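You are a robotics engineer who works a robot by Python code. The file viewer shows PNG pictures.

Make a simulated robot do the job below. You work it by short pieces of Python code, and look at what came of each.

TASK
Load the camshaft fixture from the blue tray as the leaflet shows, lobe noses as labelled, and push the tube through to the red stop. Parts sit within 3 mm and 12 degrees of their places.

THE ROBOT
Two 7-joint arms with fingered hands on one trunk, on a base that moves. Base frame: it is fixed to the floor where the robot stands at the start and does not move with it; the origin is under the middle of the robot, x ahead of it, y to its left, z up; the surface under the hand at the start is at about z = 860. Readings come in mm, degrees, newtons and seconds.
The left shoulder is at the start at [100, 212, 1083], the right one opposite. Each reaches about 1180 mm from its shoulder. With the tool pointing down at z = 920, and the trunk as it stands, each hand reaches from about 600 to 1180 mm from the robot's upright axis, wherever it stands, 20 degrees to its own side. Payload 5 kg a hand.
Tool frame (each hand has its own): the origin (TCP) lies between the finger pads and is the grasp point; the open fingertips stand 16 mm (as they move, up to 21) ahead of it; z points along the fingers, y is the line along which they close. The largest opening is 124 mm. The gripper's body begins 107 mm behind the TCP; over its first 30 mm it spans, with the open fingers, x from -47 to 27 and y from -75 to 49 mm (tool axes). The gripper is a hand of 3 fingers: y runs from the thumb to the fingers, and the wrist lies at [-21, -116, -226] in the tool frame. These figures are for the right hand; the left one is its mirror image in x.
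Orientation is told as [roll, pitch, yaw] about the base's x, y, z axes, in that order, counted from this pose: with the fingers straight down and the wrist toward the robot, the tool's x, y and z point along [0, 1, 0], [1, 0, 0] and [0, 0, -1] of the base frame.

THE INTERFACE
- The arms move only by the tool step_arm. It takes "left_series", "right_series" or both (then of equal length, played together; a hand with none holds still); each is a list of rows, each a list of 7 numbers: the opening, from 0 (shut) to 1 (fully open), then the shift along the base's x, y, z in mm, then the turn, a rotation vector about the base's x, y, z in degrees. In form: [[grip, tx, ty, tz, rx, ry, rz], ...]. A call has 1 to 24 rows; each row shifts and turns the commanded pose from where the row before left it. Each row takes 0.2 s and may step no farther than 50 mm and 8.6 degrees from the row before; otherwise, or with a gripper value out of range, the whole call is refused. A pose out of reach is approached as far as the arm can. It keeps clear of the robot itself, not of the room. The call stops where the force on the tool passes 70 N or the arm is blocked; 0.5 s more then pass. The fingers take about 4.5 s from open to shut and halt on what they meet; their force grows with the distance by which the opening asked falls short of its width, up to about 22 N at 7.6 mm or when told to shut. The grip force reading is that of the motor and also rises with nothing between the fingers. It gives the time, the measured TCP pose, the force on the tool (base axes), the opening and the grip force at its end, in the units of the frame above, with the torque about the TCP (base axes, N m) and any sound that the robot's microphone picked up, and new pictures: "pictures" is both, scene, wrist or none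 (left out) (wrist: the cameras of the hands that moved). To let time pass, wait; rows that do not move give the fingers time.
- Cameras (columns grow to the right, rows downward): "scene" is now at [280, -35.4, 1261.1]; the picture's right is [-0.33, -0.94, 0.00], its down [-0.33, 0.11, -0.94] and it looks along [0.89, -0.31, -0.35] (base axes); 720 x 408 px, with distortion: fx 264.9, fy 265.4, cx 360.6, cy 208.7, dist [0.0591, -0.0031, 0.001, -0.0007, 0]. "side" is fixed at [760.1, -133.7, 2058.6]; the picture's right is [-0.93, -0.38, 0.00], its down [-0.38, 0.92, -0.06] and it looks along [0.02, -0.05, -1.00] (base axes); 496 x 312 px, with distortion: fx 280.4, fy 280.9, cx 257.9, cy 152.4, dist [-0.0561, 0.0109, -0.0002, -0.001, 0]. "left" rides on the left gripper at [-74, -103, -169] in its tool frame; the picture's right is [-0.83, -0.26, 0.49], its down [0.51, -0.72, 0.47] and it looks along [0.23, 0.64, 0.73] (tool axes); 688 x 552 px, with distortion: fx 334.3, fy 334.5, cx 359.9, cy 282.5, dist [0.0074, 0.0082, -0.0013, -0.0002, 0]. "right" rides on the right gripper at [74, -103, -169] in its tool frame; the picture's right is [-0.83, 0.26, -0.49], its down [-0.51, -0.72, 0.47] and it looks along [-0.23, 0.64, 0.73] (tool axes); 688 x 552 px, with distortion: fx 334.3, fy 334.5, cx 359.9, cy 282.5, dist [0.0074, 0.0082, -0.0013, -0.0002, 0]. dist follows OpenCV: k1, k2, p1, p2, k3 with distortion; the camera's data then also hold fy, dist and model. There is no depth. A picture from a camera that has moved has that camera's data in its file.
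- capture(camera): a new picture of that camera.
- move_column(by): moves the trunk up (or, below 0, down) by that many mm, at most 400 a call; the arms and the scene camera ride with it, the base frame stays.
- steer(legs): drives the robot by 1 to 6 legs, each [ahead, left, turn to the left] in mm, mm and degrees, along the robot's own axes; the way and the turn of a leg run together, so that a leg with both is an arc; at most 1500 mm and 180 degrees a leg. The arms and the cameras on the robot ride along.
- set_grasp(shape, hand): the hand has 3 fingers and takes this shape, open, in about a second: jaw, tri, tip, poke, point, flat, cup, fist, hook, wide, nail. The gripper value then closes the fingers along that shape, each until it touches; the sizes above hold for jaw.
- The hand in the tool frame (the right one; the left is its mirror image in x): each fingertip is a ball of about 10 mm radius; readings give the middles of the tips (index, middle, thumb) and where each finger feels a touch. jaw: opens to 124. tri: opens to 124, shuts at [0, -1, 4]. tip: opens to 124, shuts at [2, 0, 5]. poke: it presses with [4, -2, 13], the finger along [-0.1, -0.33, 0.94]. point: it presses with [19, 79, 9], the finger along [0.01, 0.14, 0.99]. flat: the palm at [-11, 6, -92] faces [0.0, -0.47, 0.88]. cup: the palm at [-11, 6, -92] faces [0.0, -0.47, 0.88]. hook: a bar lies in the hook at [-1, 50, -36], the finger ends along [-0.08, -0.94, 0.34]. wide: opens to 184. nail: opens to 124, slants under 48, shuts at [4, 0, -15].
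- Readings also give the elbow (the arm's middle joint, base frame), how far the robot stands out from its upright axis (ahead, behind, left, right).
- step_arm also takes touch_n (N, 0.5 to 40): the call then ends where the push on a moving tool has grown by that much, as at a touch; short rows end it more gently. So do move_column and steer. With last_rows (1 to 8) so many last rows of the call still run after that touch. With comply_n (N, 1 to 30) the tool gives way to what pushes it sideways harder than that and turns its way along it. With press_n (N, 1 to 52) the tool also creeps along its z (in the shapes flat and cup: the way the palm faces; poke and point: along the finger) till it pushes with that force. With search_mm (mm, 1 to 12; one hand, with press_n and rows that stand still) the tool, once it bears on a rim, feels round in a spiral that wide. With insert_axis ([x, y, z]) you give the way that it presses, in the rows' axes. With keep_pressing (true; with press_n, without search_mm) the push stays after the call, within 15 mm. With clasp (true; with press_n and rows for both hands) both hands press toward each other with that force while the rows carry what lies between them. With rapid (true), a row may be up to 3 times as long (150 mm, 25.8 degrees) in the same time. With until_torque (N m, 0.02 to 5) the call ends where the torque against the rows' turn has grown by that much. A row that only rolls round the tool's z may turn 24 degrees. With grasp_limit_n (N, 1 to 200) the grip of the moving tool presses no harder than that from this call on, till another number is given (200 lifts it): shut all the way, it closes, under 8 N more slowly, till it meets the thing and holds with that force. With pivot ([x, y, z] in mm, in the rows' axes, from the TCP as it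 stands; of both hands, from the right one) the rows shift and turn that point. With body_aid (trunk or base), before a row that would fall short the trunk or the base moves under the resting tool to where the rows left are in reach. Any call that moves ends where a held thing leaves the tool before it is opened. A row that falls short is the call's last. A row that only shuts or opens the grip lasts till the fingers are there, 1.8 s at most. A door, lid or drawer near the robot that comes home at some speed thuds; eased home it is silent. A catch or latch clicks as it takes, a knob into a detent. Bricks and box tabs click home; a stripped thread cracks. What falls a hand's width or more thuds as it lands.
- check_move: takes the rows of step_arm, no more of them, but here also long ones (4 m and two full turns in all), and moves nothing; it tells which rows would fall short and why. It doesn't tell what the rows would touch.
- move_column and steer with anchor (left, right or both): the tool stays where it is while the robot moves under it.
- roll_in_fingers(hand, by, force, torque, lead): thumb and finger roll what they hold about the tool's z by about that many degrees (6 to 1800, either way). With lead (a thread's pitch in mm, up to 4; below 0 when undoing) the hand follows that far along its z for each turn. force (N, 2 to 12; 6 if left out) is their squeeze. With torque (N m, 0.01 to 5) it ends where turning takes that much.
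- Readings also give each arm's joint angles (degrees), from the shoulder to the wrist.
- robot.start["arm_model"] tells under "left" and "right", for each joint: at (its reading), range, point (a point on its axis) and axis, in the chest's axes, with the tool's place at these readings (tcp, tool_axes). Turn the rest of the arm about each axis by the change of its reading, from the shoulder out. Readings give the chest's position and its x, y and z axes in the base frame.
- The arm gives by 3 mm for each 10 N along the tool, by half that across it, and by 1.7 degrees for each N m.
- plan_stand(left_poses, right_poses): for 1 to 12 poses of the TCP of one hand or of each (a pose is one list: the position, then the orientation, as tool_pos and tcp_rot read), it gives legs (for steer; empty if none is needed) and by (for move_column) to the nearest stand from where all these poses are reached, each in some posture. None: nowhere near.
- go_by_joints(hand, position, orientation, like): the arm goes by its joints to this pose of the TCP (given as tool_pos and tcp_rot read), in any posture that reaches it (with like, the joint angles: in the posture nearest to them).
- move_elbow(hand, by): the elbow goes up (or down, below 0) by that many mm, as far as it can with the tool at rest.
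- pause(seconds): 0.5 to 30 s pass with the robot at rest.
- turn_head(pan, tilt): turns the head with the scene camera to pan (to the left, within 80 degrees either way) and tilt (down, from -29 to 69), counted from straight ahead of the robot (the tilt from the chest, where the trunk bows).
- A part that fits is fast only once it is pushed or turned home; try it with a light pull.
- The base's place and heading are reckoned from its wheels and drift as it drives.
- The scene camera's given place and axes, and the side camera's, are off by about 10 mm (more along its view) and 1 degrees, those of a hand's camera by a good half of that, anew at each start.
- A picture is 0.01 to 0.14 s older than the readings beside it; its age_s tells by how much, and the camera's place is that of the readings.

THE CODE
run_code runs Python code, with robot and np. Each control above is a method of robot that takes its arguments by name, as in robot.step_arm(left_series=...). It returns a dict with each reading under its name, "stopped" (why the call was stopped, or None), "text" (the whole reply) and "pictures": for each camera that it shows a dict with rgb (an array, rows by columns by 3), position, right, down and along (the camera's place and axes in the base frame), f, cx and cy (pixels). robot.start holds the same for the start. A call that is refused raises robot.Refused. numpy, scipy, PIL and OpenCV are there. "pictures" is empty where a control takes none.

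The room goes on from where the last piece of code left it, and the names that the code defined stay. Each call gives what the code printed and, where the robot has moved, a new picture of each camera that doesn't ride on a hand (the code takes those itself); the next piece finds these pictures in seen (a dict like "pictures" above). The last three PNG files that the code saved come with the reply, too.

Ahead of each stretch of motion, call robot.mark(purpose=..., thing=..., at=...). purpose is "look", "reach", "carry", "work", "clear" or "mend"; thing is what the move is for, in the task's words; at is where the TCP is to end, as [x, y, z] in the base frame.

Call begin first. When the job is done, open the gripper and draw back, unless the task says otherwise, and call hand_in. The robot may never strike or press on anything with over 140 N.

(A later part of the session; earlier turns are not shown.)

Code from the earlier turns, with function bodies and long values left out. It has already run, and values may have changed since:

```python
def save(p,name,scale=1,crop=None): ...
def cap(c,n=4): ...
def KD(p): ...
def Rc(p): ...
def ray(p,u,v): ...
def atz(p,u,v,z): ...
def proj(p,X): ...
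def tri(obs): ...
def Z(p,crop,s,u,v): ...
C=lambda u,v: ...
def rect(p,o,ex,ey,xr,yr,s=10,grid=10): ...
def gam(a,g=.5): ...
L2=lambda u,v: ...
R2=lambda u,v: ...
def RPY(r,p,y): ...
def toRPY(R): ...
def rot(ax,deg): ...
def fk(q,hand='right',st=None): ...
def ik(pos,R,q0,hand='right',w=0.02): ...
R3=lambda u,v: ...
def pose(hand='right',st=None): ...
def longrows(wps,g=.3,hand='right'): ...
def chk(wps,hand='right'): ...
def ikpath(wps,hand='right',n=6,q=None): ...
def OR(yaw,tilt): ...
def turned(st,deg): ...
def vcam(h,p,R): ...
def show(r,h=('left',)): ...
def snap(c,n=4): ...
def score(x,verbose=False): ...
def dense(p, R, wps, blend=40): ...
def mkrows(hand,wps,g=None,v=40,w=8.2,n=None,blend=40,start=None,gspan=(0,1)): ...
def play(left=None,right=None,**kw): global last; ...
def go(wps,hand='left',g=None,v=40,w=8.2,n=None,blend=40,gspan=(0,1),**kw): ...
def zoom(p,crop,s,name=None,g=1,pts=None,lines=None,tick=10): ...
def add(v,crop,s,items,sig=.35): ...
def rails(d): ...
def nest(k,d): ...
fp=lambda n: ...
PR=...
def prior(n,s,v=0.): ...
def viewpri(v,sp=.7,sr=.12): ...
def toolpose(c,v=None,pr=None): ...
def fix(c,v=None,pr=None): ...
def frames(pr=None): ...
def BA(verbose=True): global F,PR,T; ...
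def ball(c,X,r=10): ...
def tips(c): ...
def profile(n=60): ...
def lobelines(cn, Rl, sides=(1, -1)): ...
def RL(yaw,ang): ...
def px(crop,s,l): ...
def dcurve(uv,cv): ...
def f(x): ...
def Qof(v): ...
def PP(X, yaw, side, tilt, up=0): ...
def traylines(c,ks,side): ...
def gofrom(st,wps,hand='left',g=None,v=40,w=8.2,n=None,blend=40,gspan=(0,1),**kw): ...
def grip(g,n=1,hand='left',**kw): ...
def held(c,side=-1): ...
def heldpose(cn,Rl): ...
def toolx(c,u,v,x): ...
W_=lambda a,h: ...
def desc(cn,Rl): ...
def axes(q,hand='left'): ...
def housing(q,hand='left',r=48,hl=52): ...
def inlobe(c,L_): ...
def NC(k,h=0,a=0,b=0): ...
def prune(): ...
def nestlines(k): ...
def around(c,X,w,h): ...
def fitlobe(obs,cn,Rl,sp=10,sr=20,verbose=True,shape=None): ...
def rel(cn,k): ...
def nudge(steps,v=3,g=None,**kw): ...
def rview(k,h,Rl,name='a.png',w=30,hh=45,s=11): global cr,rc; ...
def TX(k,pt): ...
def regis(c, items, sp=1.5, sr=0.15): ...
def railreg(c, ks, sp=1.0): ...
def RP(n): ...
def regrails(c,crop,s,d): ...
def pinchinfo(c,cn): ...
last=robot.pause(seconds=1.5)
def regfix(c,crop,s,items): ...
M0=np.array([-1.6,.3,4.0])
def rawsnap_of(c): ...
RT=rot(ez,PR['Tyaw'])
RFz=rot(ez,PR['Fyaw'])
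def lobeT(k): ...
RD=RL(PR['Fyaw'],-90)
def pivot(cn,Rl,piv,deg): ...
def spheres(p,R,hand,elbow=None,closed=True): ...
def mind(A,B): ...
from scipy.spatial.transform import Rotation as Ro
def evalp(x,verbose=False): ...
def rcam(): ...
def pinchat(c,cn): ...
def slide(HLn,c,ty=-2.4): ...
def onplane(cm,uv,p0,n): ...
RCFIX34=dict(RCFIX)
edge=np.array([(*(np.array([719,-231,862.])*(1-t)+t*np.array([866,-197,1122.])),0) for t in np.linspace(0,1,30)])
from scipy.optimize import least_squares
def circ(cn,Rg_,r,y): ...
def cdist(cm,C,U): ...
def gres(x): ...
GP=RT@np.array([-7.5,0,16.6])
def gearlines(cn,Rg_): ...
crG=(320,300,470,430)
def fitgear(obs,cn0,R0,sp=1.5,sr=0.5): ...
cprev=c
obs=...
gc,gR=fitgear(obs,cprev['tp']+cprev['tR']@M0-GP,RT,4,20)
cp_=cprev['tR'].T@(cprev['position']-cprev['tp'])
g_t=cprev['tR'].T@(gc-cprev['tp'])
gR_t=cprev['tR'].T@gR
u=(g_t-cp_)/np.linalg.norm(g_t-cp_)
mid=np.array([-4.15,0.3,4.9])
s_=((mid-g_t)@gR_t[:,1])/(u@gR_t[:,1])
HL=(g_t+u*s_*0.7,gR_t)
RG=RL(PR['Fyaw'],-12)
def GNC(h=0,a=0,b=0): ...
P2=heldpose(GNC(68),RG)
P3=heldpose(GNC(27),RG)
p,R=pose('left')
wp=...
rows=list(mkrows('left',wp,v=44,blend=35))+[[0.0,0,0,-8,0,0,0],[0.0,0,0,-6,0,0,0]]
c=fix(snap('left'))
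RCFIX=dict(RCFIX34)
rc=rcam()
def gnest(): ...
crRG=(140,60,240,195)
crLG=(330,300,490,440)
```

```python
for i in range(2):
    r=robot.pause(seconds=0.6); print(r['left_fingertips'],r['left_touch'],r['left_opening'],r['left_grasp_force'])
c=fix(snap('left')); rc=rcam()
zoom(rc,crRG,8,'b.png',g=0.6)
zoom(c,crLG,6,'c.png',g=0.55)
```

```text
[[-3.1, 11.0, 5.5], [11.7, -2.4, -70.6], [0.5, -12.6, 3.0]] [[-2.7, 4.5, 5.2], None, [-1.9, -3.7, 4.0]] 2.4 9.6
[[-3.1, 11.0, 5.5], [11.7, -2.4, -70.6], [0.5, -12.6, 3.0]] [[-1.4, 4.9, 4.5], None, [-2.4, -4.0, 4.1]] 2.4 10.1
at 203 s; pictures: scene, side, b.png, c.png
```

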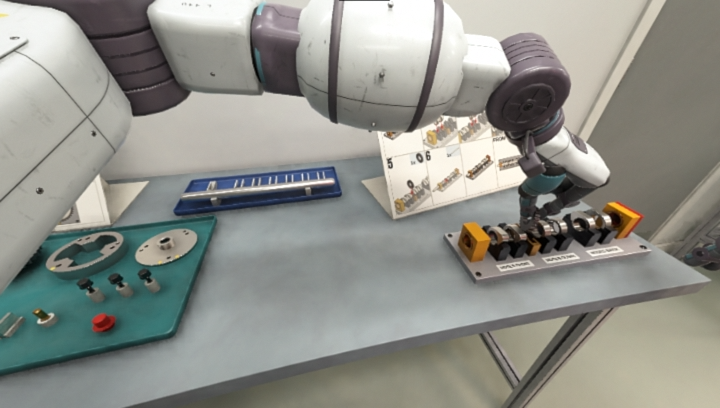

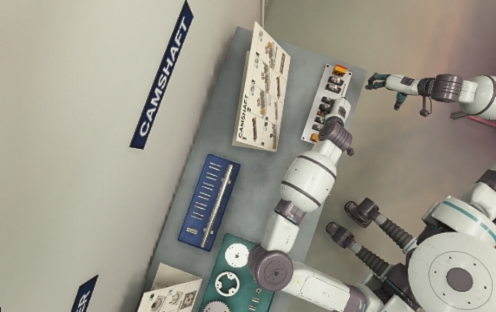

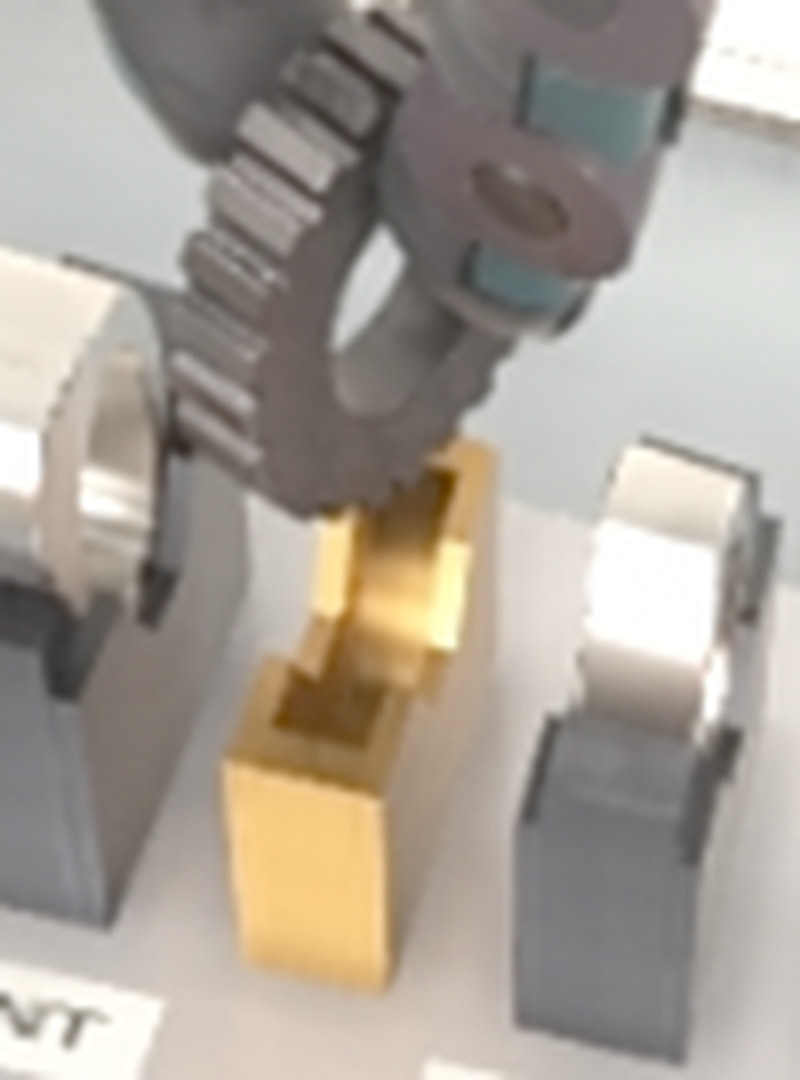

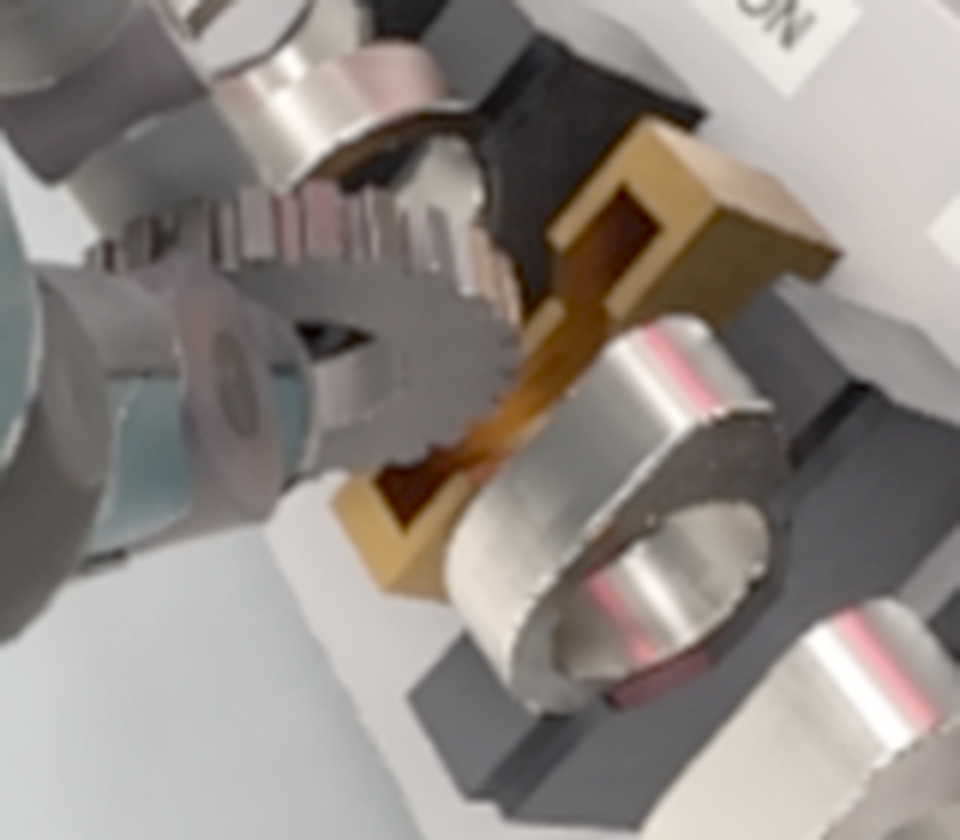

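```python
def gn(d): return [('F(%s,bg+(%s),%s)'%tuple(k.split(',')),v) for k,v in d.items()]
c2=regfix(c,crLG,6,gn({'-A,-Wg,Hn':(645,120),'-A,Wg,Hn':(718,203),'A,Wg,Hn':(385,594),'A,-Wg,Hn':(330,503),'-ag,-wg,Hn':(623,184),'-ag,wg,Hn':(661,229),'ag,wg,Hn':(405,532),'ag,-wg,Hn':(373,482),'-A,Wg,0':(842,256)}))
rcg=regfix(rc,crRG,8,gn({'-A,Wg,Hn':(224,759),'-A,-Wg,Hn':(380,799),'-A,Wg,0':(243,961),'-A,-Wg,0':(388,994),'A,-Wg,Hn':(497,446),'ag,-wg,Hn':(458,473),'-ag,wg,Hn':(273,724),'-ag,-wg,Hn':(364,748)})+nest(3,{'-A,W,0':(515,1023),'-A,-W,0':(684,1065)}))
RCFIX={k:rcg[k] for k in ('position','right','down','along')}
obs=[(c2,'o',-1,px(crLG,6,[(95,243),(150,213),(195,197),(255,186),(318,180),(375,187),(425,201),(470,222),(503,255)])),
(c2,'o',1,px(crLG,6,[(200,264),(260,257),(325,255),(385,260),(435,273),(478,294),(518,360),(487,415),(445,445),(400,462),(340,472)])),
(c2,'b',1,px(crLG,6,[(305,323),(350,324),(380,337),(405,372),(375,410),(335,428)])),
(c2,'b',-1,px(crLG,6,[(370,341),(320,360)])),
(rcg,'o',1,px(crRG,8,[(332,28),(290,68),(247,118),(213,185),(187,255),(173,335),(180,412)])),
(rcg,'o',-1,px(crRG,8,[(410,72),(367,120),(328,175),(293,240),(268,310),(252,400),(260,460),(280,500),(315,520),(375,505),(420,468),(462,425),(490,385),(515,345)])),
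(rcg,'b',-1,px(crRG,8,[(380,222),(348,275),(332,340),(340,395),(365,415),(410,395),(455,340)])),
(rcg,'b',1,px(crRG,8,[(405,265),(380,310),(345,350)]))]
R0=Ro.from_rotvec([0,0,np.radians(-22)]).as_matrix()@RG
gc,gR=fitgear(obs,GNC(27),R0,5,10)
print(RFz.T@(gc-GNC()),RFz.T@gR[:,1])
HL=(c2['tR'].T@(gc-c2['tp']),c2['tR'].T@gR); print(HL)
zoom(rcg,crRG,8,'a.png',g=0.6,lines=gnest()+gearlines(gc,gR))
zoom(c2,crLG,6,'c.png',g=0.55,lines=gnest()+gearlines(gc,gR))
mid=np.array([-2.2,0.5,4.4])
P3=heldpose(GNC(19),RG); print(P3[0],toRPY(P3[1]),RFz.T@(P3[0]+P3[1]@mid-GNC(19)))
```

```text
regis [-0.4   0.59  1.33 -0.   -0.01 -0.04] 0.2614256038834526
regis [ 0.39  0.   -0.56 -0.01  0.   -0.05] 0.10624555297500393
gear d [ 5.72 -0.28  0.73  8.23  0.69] res 0.5739441864708889
[ 5.7  -0.52 27.73] [0.39 0.91 0.14]
(array([-4.31, -1.68, 21.41]), array([[ 0.87,  0.19,  0.46],
       [ 0.11, -0.97,  0.2 ],
       [ 0.49, -0.12, -0.86]]))
[ 586.29 -446.6   945.91] [172.04  -7.06  -7.85] [-2.76  0.34 17.06]
at 203 s; pictures: a.png, c.png
```

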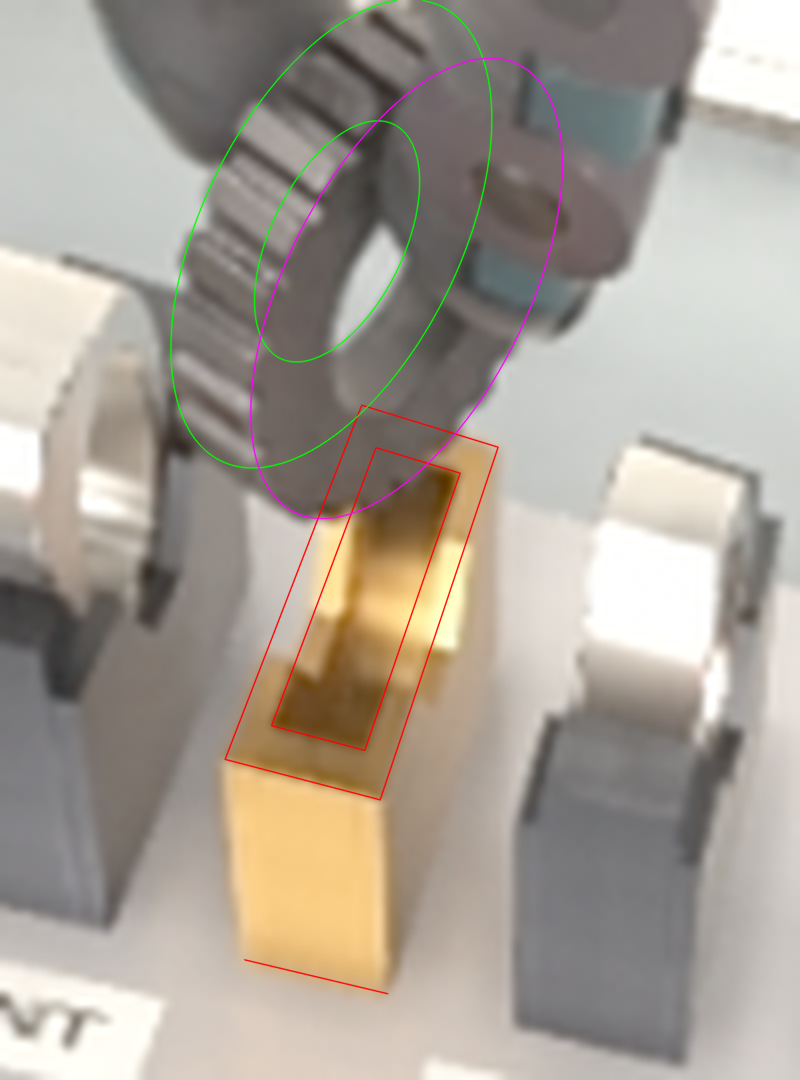

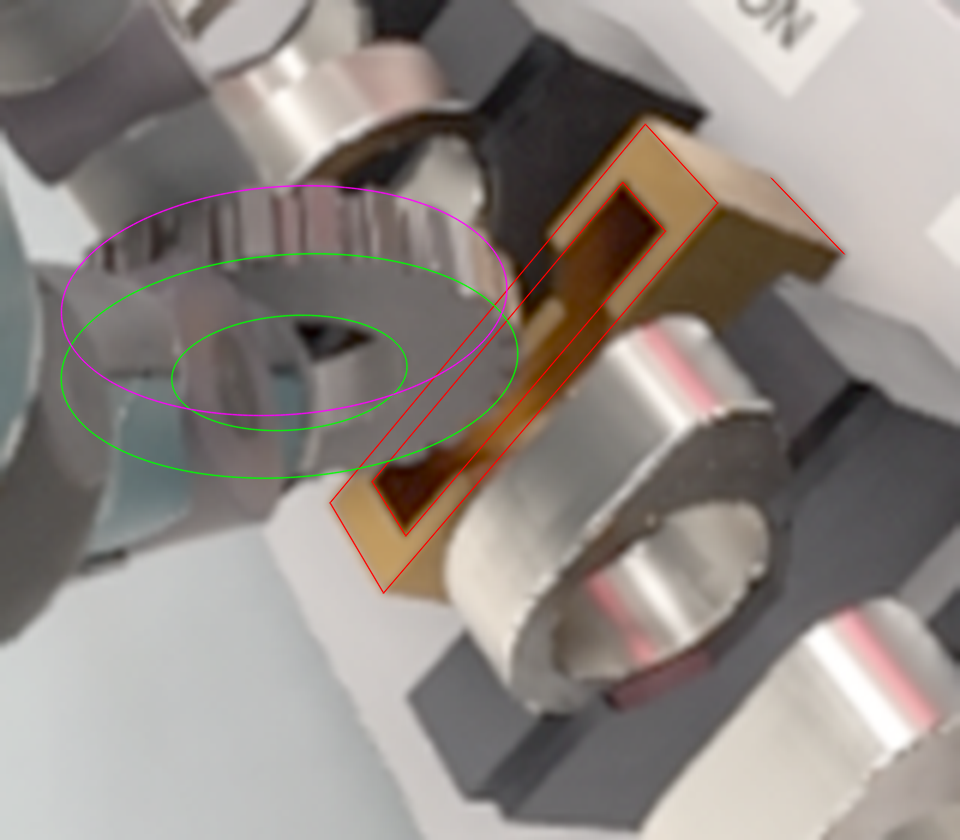

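```python
Rini=R0.copy()
R0=np.array([[0,1,0],[1,0,0],[0,0,-1.]])
import types
used={}
def names(co):
    s=set(co.co_names)
    for k in co.co_consts:
        if isinstance(k,types.CodeType): s|=names(k)
    return s
for n_,f_ in list(globals().items()):
    if isinstance(f_,types.FunctionType) and f_.__code__.co_filename.startswith('code'):
        for g_ in names(f_.__code__):
            if g_ in globals() and not callable(globals()[g_]) and not isinstance(globals()[g_],types.ModuleType):
                used.setdefault(g_,[]).append(n_)
for k_,v_ in used.items(): print(k_,type(globals()[k_]).__name__,v_)
print(toRPY(pose('left')[1]),toRPY(c2['tR']),toRPY(P3[1]))
def gres2(x):
    Rg_=Ro.from_rotvec(np.radians(gR@np.array([x[3],0,x[4]]))).as_matrix()@gR; o=[]
    for cm,kd,sd_,U in obs: o+=cdist(cm,circ(gc+x[:3],Rg_,x[5] if kd=='o' else x[6],sd_*x[7]/2),U)
    return o
r_=least_squares(gres2,[0,0,0,0,0,24,12.4,7.8],loss='soft_l1',f_scale=0.4); print(r_.x,np.std(r_.fun))
```

```text
robot Robot ['cap', 'chk', 'show', 'play']
P0 dict ['C', 'L2', 'R2', 'R3', 'vcam']
R0 ndarray ['RPY', 'toRPY']
AM dict ['fk', 'ik', 'axes']
last dict ['fk', 'pose', 'ikpath', 'snap', 'play', 'axes', 'pinchinfo']
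x int ['ik', 'BA', 'fitlobe', 'regis', 'fitgear']
r_ OptimizeResult ['ik', 'mkrows', 'BA', 'profile', 'f', 'fitlobe', 'regis']
ty ndarray ['OR']
ez ndarray ['turned', 'toolpose', 'frames', 'RL', 'PP', 'desc', 'rel', 'TX', 'fn']
CAMT dict ['vcam']
sph ndarray ['score']
tg ndarray ['score']
poly ndarray ['score']
obs list ['score']
GR dict ['mkrows', 'play']
OB list ['add', 'BA', 'prune']
PR dict ['prior', 'toolpose', 'fix', 'frames', 'BA', 'f', 'lobeT', 'traylines', 'NC', 'prune', 'nestlines', 'rel', 'TX', 'railreg', 'RP', 'regfix', 'fn', 'pinchat', 'GNC', 'gnest']
SIG dict ['prior', 'BA', 'prune']
CAMN dict ['toolpose', 'fix']
VW dict ['BA', 'prune']
LB dict ['profile', 'lobelines', 'f', 'fitlobe']
Y ndarray ['RL', 'PP']
c dict ['f']
E dict ['f']
Q ndarray ['PP']
M0 ndarray ['PP', 'pinchat']
dT ndarray ['lobeT']
AL float ['traylines']
HL tuple ['held', 'heldpose', 'rview']
Rn ndarray ['W_']
cn0 ndarray ['W_']
ringt ndarray ['W_']
dx int ['W_']
OLD dict ['prune']
RCFIX dict ['rcam']
RFz ndarray ['nudge']
rc dict ['rview', 'evalp']
cr tuple ['rview']
RT ndarray ['pinchinfo', 'gres']
Rr_ ndarray ['evalp']
pr_ ndarray ['evalp']
cp0 ndarray ['evalp']
cases list ['evalp']
th ndarray ['circ']
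gobs list ['gres']
[  17.2   -1.7 -102.3] [  17.19   -1.71 -102.27] [ 16.06  -9.83 -79.13]
[ 0.73 -0.15  0.09 -0.16  0.38 24.7  12.81  7.72] 0.45958242077254907
at 203 s; pictures: none, as the robot has not moved
```

```python
gc=gc+np.array([0.35,-0.07,0.05])
HL=(c2['tR'].T@(gc-c2['tp']),c2['tR'].T@gR)
RG=RL(PR['Fyaw'],-18)
P3=heldpose(GNC(20),RG); print(P3[0],toRPY(P3[1]),RFz.T@(P3[0]+P3[1]@mid-GNC(20)))
assert abs(toRPY(P3[1])[2]+79)<4 and abs(toRPY(P3[1])[0]-10)<4
gofrom((c2['tp'],c2['tR']),[P3],v=4,w=5,touch_n=4)
c=fix(snap('left')); c=fix(snap('left')); rc=rcam()
zoom(rc,crRG,8,'a.png',g=0.6,lines=gnest()+gearlines(GNC(20),RG))
zoom(rc,crRG,8,'b.png',g=0.6)
zoom(c,crLG,6,'c.png',g=0.55,lines=gnest()+gearlines(GNC(20),RG))
```

```text
[ 588.22 -446.58  947.  ] [ 10.05  -8.9  -78.15] [-1.31  0.28 17.25]
t 205.0 stopped None base [0.5, -0.2, -20.4]
left [587.6, -449.5, 946.2] [10.2, -9.0, -78.1] F [0.7, -0.5, -0.5] T [-0.02, -0.01, 0.01] open 2.7 gf 9.8 tips [[-2.4, 9.7, 5.1], [11.7, -2.4, -70.6], [0.4, -12.9, 3.5]] q [144.7, 19.0, -100.7, 107.7, 66.5, -48.0, 43.3] elbow [626.5, 123.8, 1212.1]
{'left_touch': [[-2.5, 4.3, 5.3], None, [-1.9, -5.1, 4.4]], "left joints allow a turn about the tool's z of": [190.0, -140.0]}
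at 205 s; pictures: scene, side, a.png, b.png, c.png
```

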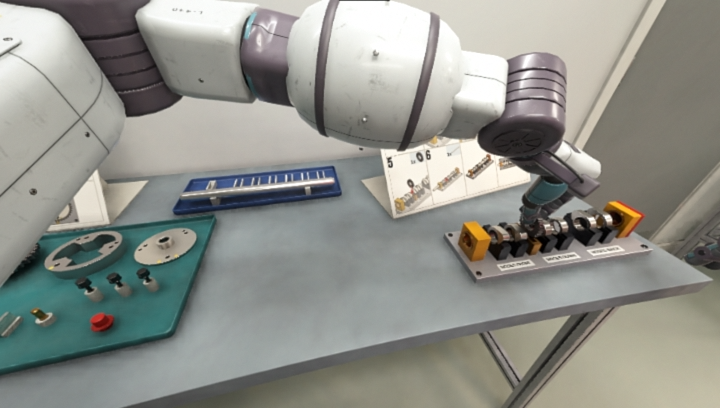

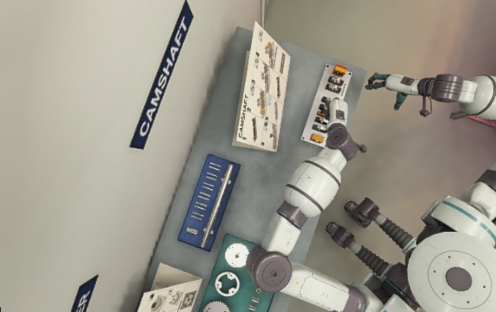

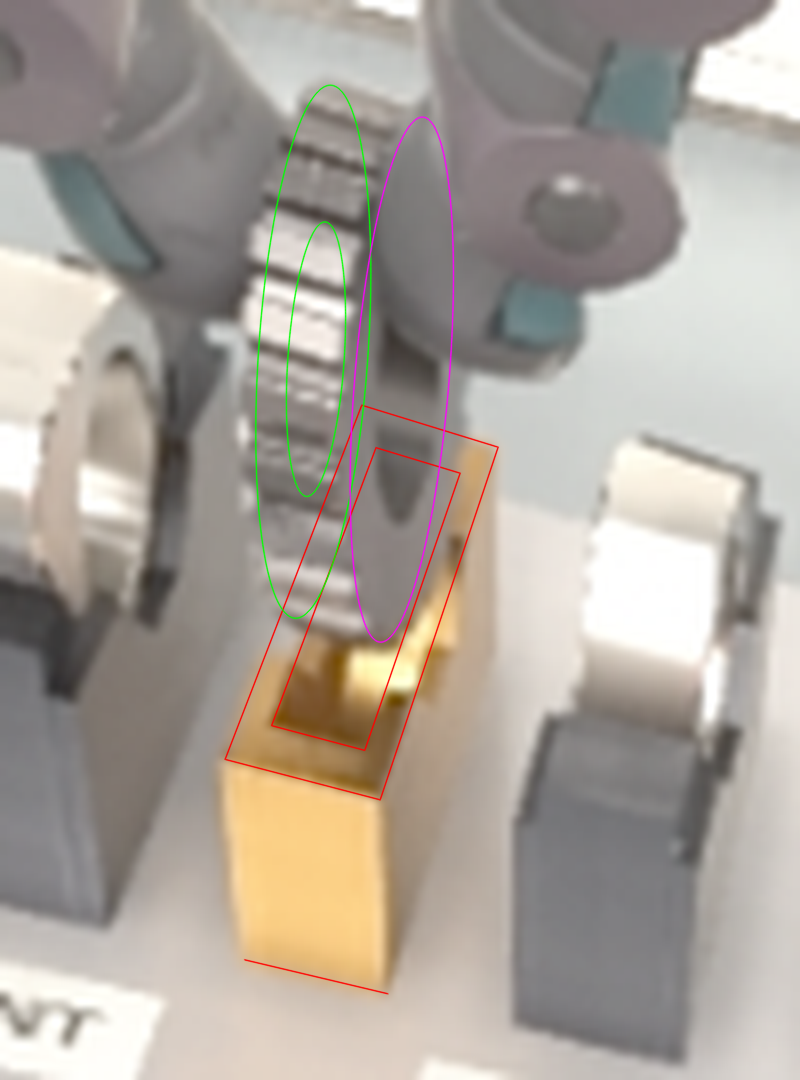

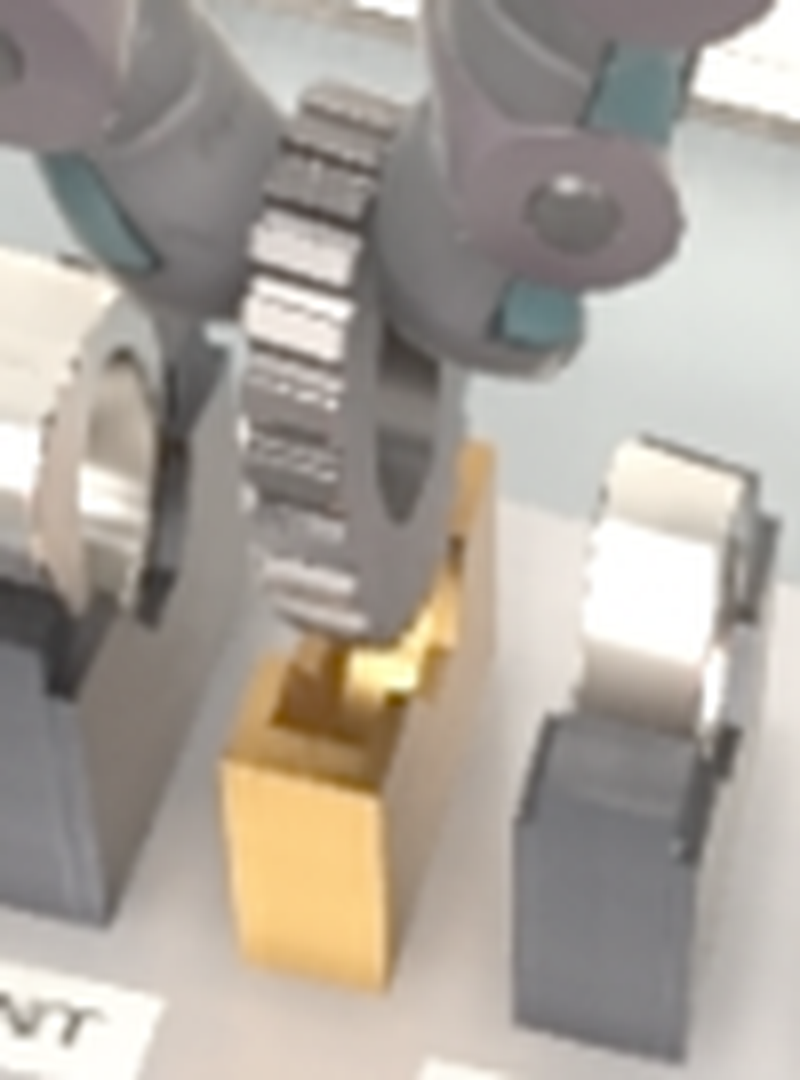

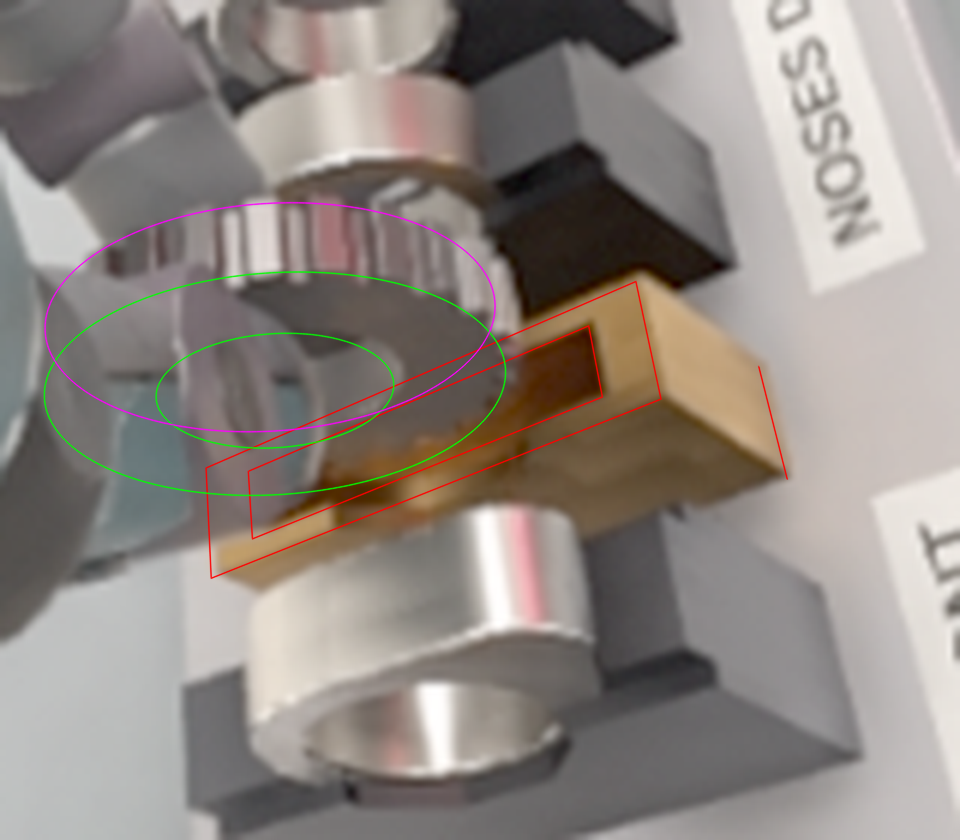

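```python
c2=regfix(c,crLG,6,gn({'-A,-Wg,Hn':(640,272),'-A,Wg,Hn':(663,393),'A,Wg,Hn':(215,573),'-ag,-wg,Hn':(592,320),'-ag,wg,Hn':(603,390),'-A,Wg,0':(790,473),'-A,-Wg,0':(762,360)}))
obs=[(c2,'o',-1,px(crLG,6,[(95,250),(150,225),(205,210),(262,201),(325,200),(385,211),(430,226),(470,244),(500,268)])),
(c2,'o',1,px(crLG,6,[(265,273),(335,275),(390,284),(440,298),(480,318),(512,375),(487,425),(440,450),(390,466),(345,476)])),
(rc,'o',1,px(crRG,8,[(308,90),(268,190),(250,265),(243,330),(241,430),(245,500),(262,575),(295,622)])),
(rc,'o',-1,px(crRG,8,[(358,245),(345,335),(339,400),(340,480),(350,570),(362,622),(385,643),(420,605),(447,530),(463,440),(466,385)])),
(rc,'b',-1,px(crRG,8,[(378,400),(379,470),(400,526),(428,480),(440,400)]))]
gc,gR=fitgear(obs,GNC(20),RG,3,5)
print(RFz.T@(gc-GNC()),np.degrees(RFz.T@gR[:,1]))
print(c2['tR'].T@(gc-c2['tp']),c2['tR'].T@gR[:,1],HL[0],HL[1][:,1])
gc_,gR_=fitgear(obs[2:],GNC(20),RG,3,5)
print(RFz.T@(gc_-GNC()),np.degrees(RFz.T@gR_[:,1]))
zoom(rc,crRG,8,'a.png',g=0.6,lines=gnest()+gearlines(gc,gR))
zoom(c2,crLG,6,'c.png',g=0.55,lines=gnest()+gearlines(gc,gR))
```

```text
regis [ 0.53  0.5  -0.07 -0.   -0.04 -0.01] 0.14754325396644066
gear d [-0.4  -0.39 -0.16 -0.68 -3.27] res 0.5491712238236407
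[-0.41 -0.37 19.84] [ 2.9  57.2  -1.66]
[-3.91 -2.93 19.69] [ 0.23 -0.97 -0.08] [-3.96 -1.68 21.47] [ 0.19 -0.97 -0.12]
gear d [-3.28 -1.27  2.39 -1.36 -3.14] res 0.25925760446323015
[-3.33 -1.13 22.39] [ 2.57 57.19 -2.26]
at 205 s; pictures: a.png, c.png
```

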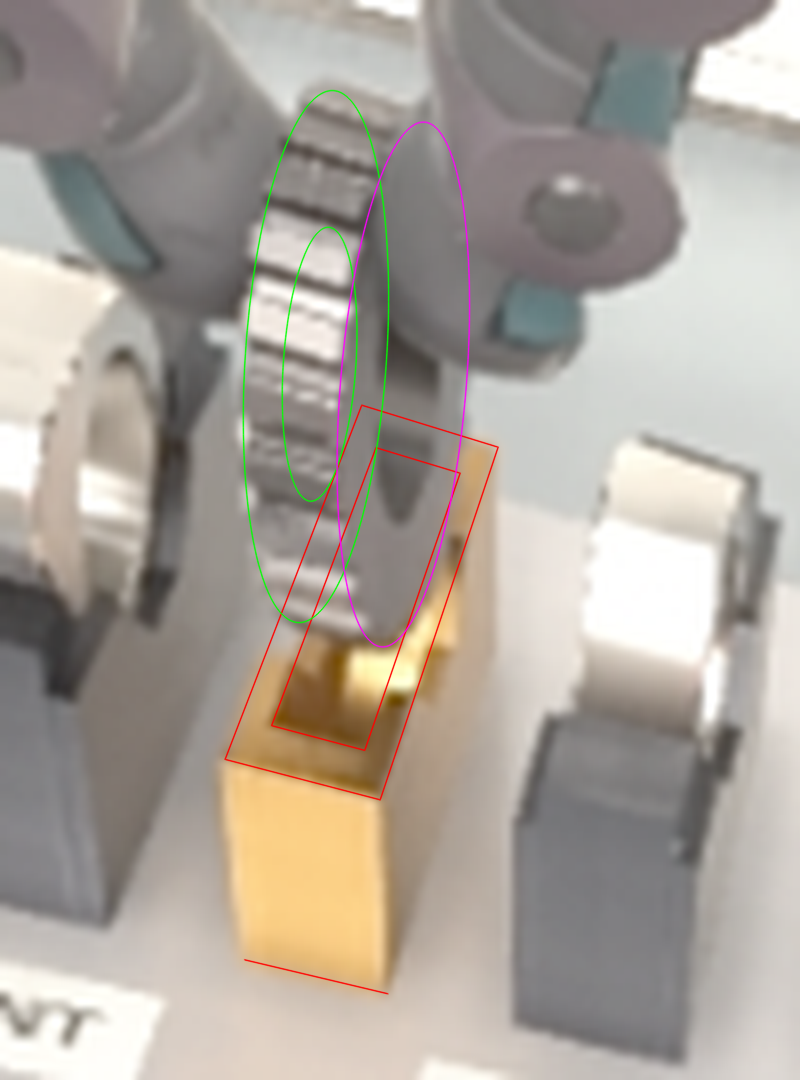

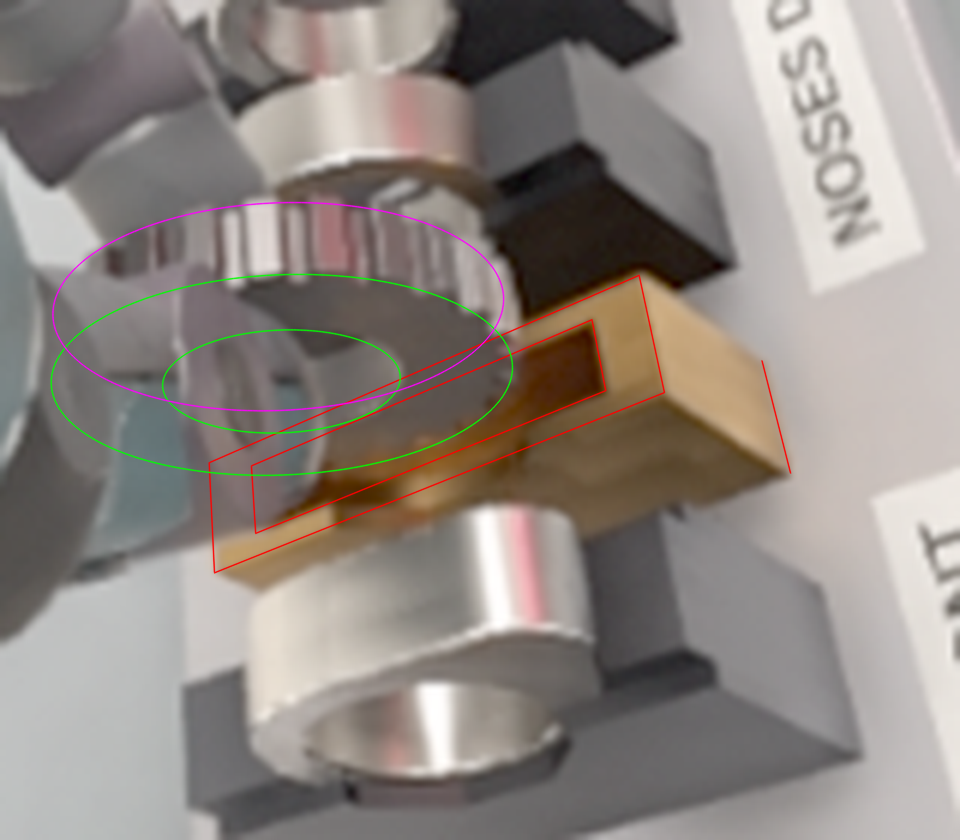

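```python
HL=(c2['tR'].T@(gc-c2['tp']),c2['tR'].T@gR)
gofrom((c2['tp'],c2['tR']),[heldpose(GNC(18),RG)],v=3,w=2,touch_n=3)
c=fix(snap('left')); c=fix(snap('left')); rc=rcam()
zoom(rc,crRG,8,'a.png',g=0.6,lines=gnest()+gearlines(GNC(18),RG))
zoom(rc,crRG,8,'b.png',g=0.6)
zoom(c,crLG,6,'c.png',g=0.55,lines=gnest()+gearlines(GNC(18),RG))
```

```text
t 206.1 stopped None base [0.6, -0.2, -20.4]
left [587.1, -446.5, 944.9] [10.7, -7.6, -75.2] F [-0.7, 0.1, -0.4] T [-0.01, -0.01, 0.01] open 3.3 gf 9.6 tips [[-3.1, 11.0, 5.1], [11.7, -2.4, -70.6], [0.3, -11.8, 4.0]] q [145.2, 17.8, -100.9, 107.3, 66.3, -51.0, 46.1] elbow [625.6, 112.8, 1219.1]
{'left_touch': [[-1.5, 4.0, 5.4], None, [-2.4, -3.8, 4.5]], "left joints allow a turn about the tool's z of": [190.0, -140.0]}
at 206 s; pictures: scene, side, a.png, b.png, c.png
```

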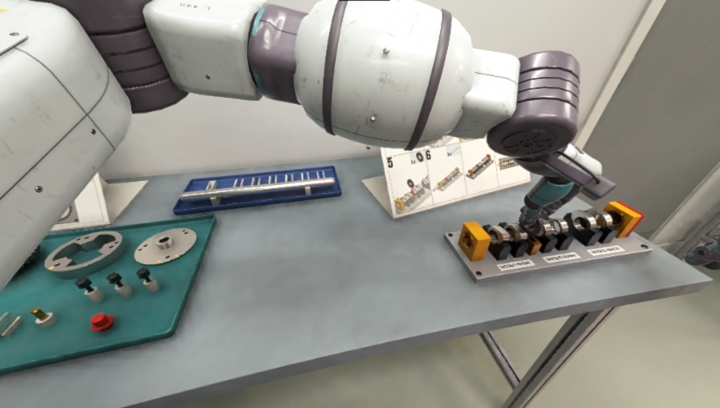

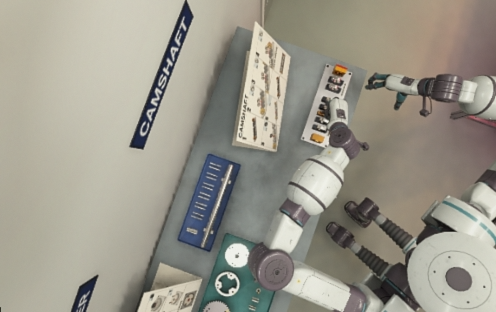

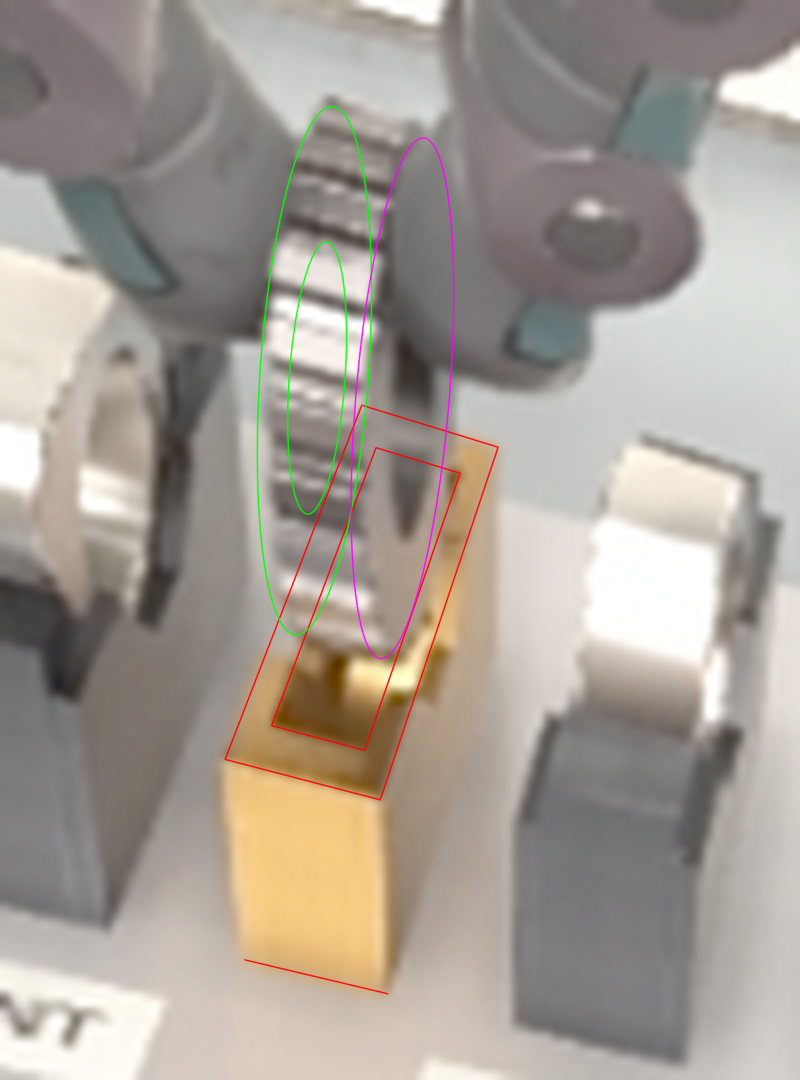

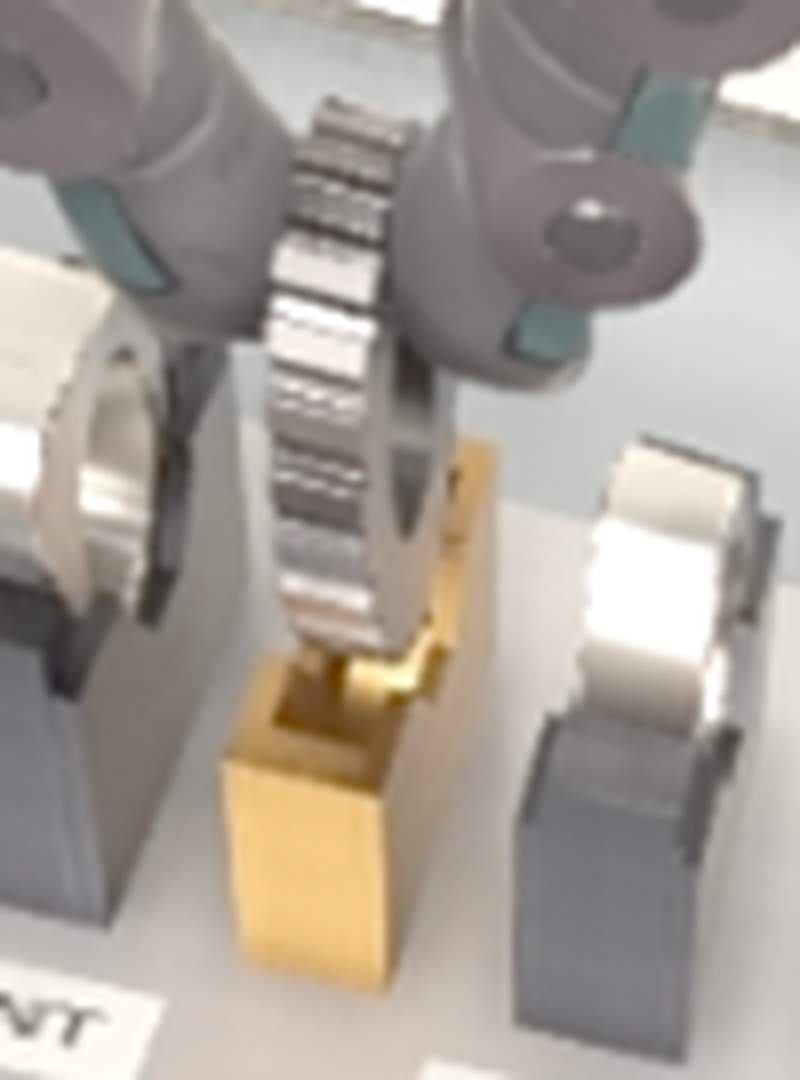

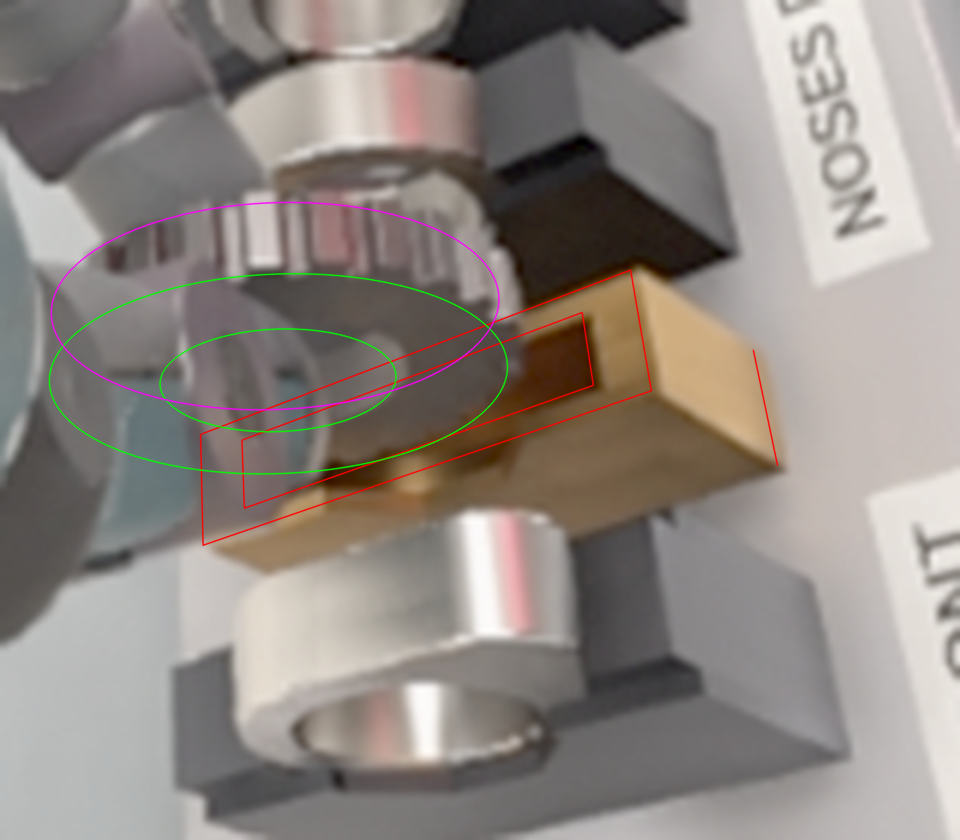

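```python
nudge([(0.2,0.7,-0.6),(0.2,0.7,-11.5)],v=1.6,touch_n=3)
c=fix(snap('left')); rc=rcam()
zoom(rc,crRG,8,'a.png',g=0.6,lines=gnest()+gearlines(GNC(7),RG))
zoom(c,crLG,6,'c.png',g=0.55,lines=gnest()+gearlines(GNC(7),RG))
```

```text
t 208.3 stopped None base [0.6, -0.2, -20.4]
left [587.7, -447.4, 933.1] [10.7, -7.6, -75.2] F [-0.2, -0.6, -1.2] T [-0.02, 0.01, -0.01] open 3.3 gf 10.3 tips [[-3.1, 11.0, 5.1], [11.7, -2.4, -70.6], [0.3, -11.8, 4.0]] q [144.2, 17.8, -101.2, 107.6, 64.7, -51.0, 46.8] elbow [628.0, 113.3, 1212.0]
{'left_touch': [[-2.8, 4.0, 5.5], None, [-2.1, -3.8, 5.0]], "left joints allow a turn about the tool's z of": [200.0, -140.0]}
at 208 s; pictures: scene, side, a.png, c.png
```

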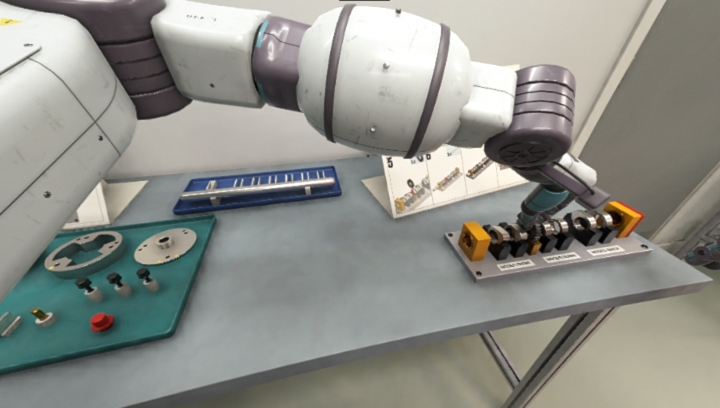

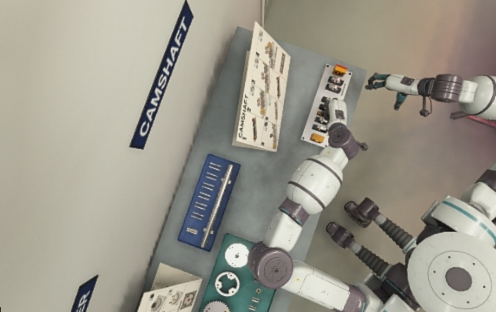

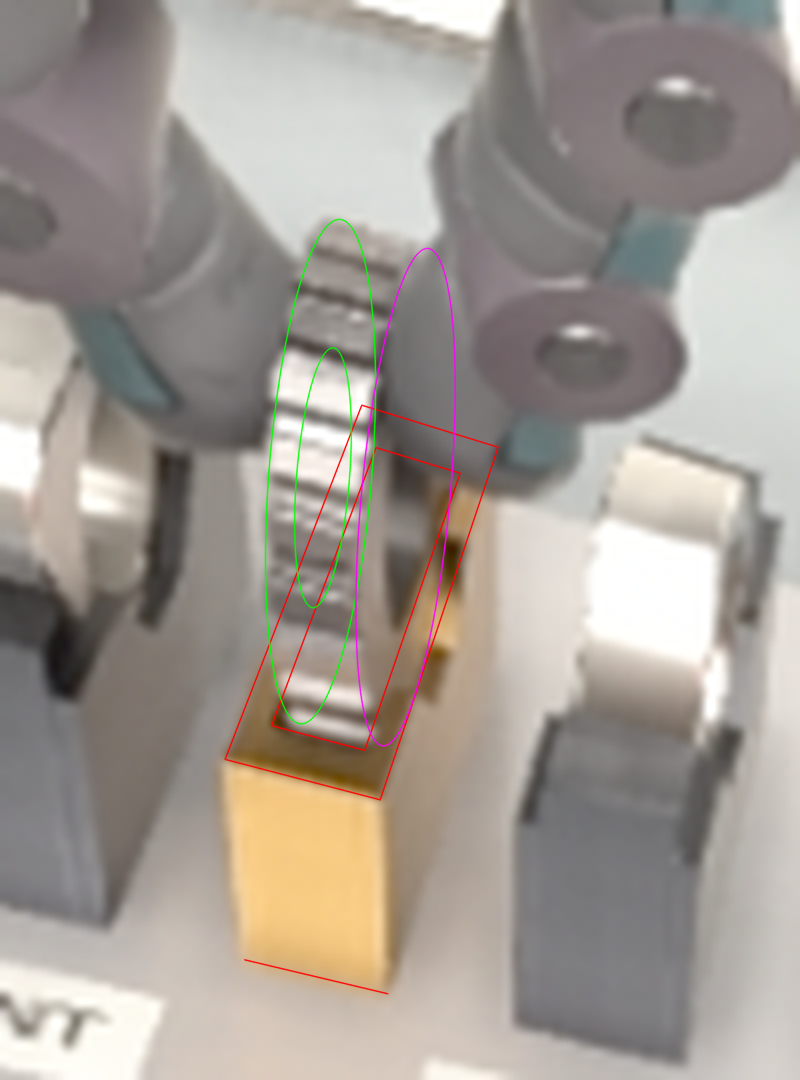

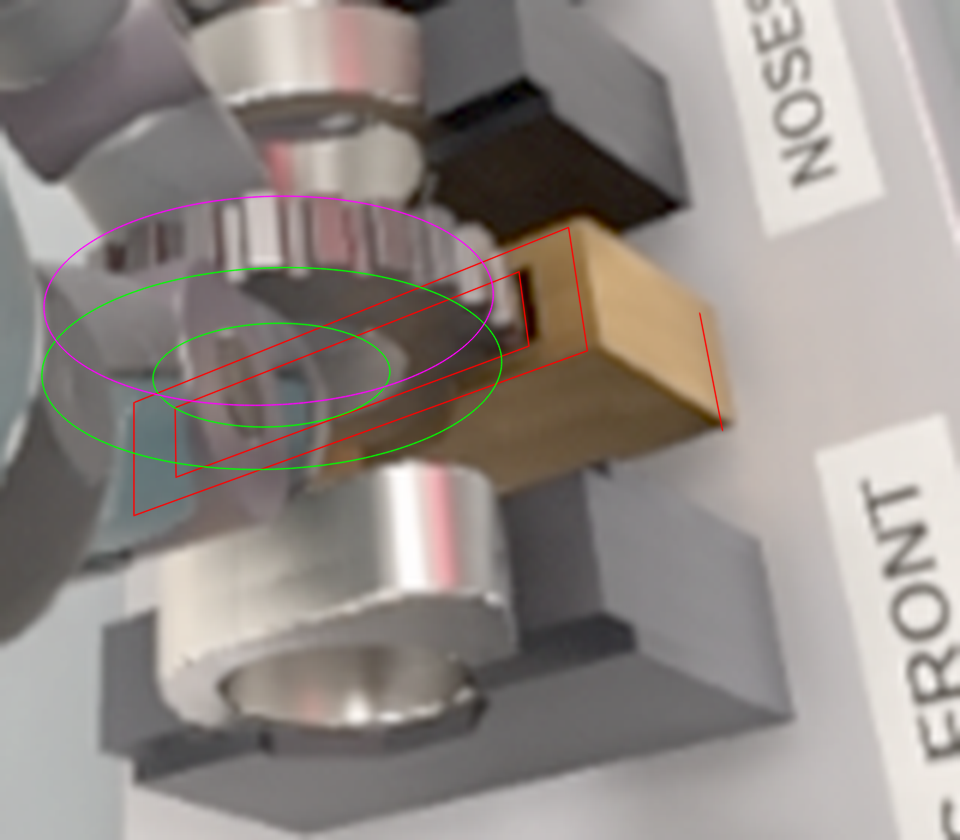

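```python
p,R=pose('left')
robot.mark(purpose="clear",thing="gear in the orange nest",at=[float(v) for v in p+[0,0,16]])
grip(0.072,1)
go([(p+[0,0,16],R)],v=6)
c=fix(snap('left')); rc=rcam()
RFn=RL(PR['Fyaw'],150)
zoom(rc,(60,60,290,205),4,'a.png',g=0.6,lines=gearlines(GNC(0),RG)+lobelines(NC(1),RFn)+lobelines(NC(2),RFn)+lobelines(NC(3),RD))
zoom(rc,crRG,8,'b.png',g=0.6,lines=gnest()+gearlines(GNC(0),RG))
zoom(c,crLG,6,'c.png',g=0.55,lines=gnest()+gearlines(GNC(0),RG))
CGN=c
```

```text
t 209.6 stopped None base [0.5, -0.2, -20.4]
left [587.7, -446.9, 933.4] [10.7, -7.6, -75.2] F [-0.1, -1.3, 1.1] T [0.02, -0.01, -0.02] open 8.6 gf 0.0 tips [[-2.7, 14.3, 5.1], [11.7, -2.4, -70.6], [-0.5, -14.4, 3.6]] q [144.2, 17.9, -101.2, 107.7, 64.7, -51.0, 46.8] elbow [628.0, 113.3, 1212.0]
{'left_mean force': [-0.01, -0.61, -0.04], 'left_touch': [None, None, [1.1, -22.3, 6.0]], 'right_mean force': [-0.15, 0.12, -0.02], "left joints allow a turn about the tool's z of": [200.0, -140.0]}
t 211.1 stopped None base [0.6, -0.2, -20.4]
left [587.5, -447.4, 947.6] [10.7, -7.6, -75.2] F [0.3, 0.2, -0.4] T [-0.01, -0.01, -0.02] open 8.4 gf 0.1 tips [[-2.7, 14.3, 5.1], [12.0, -5.1, -58.7], [-0.6, -14.5, 3.2]] q [145.2, 17.9, -100.8, 107.4, 66.4, -51.2, 45.9] elbow [623.9, 115.0, 1218.6]
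{"left joints allow a turn about the tool's z of": [190.0, -140.0]}
at 211 s; pictures: scene, side, a.png, b.png, c.png
```

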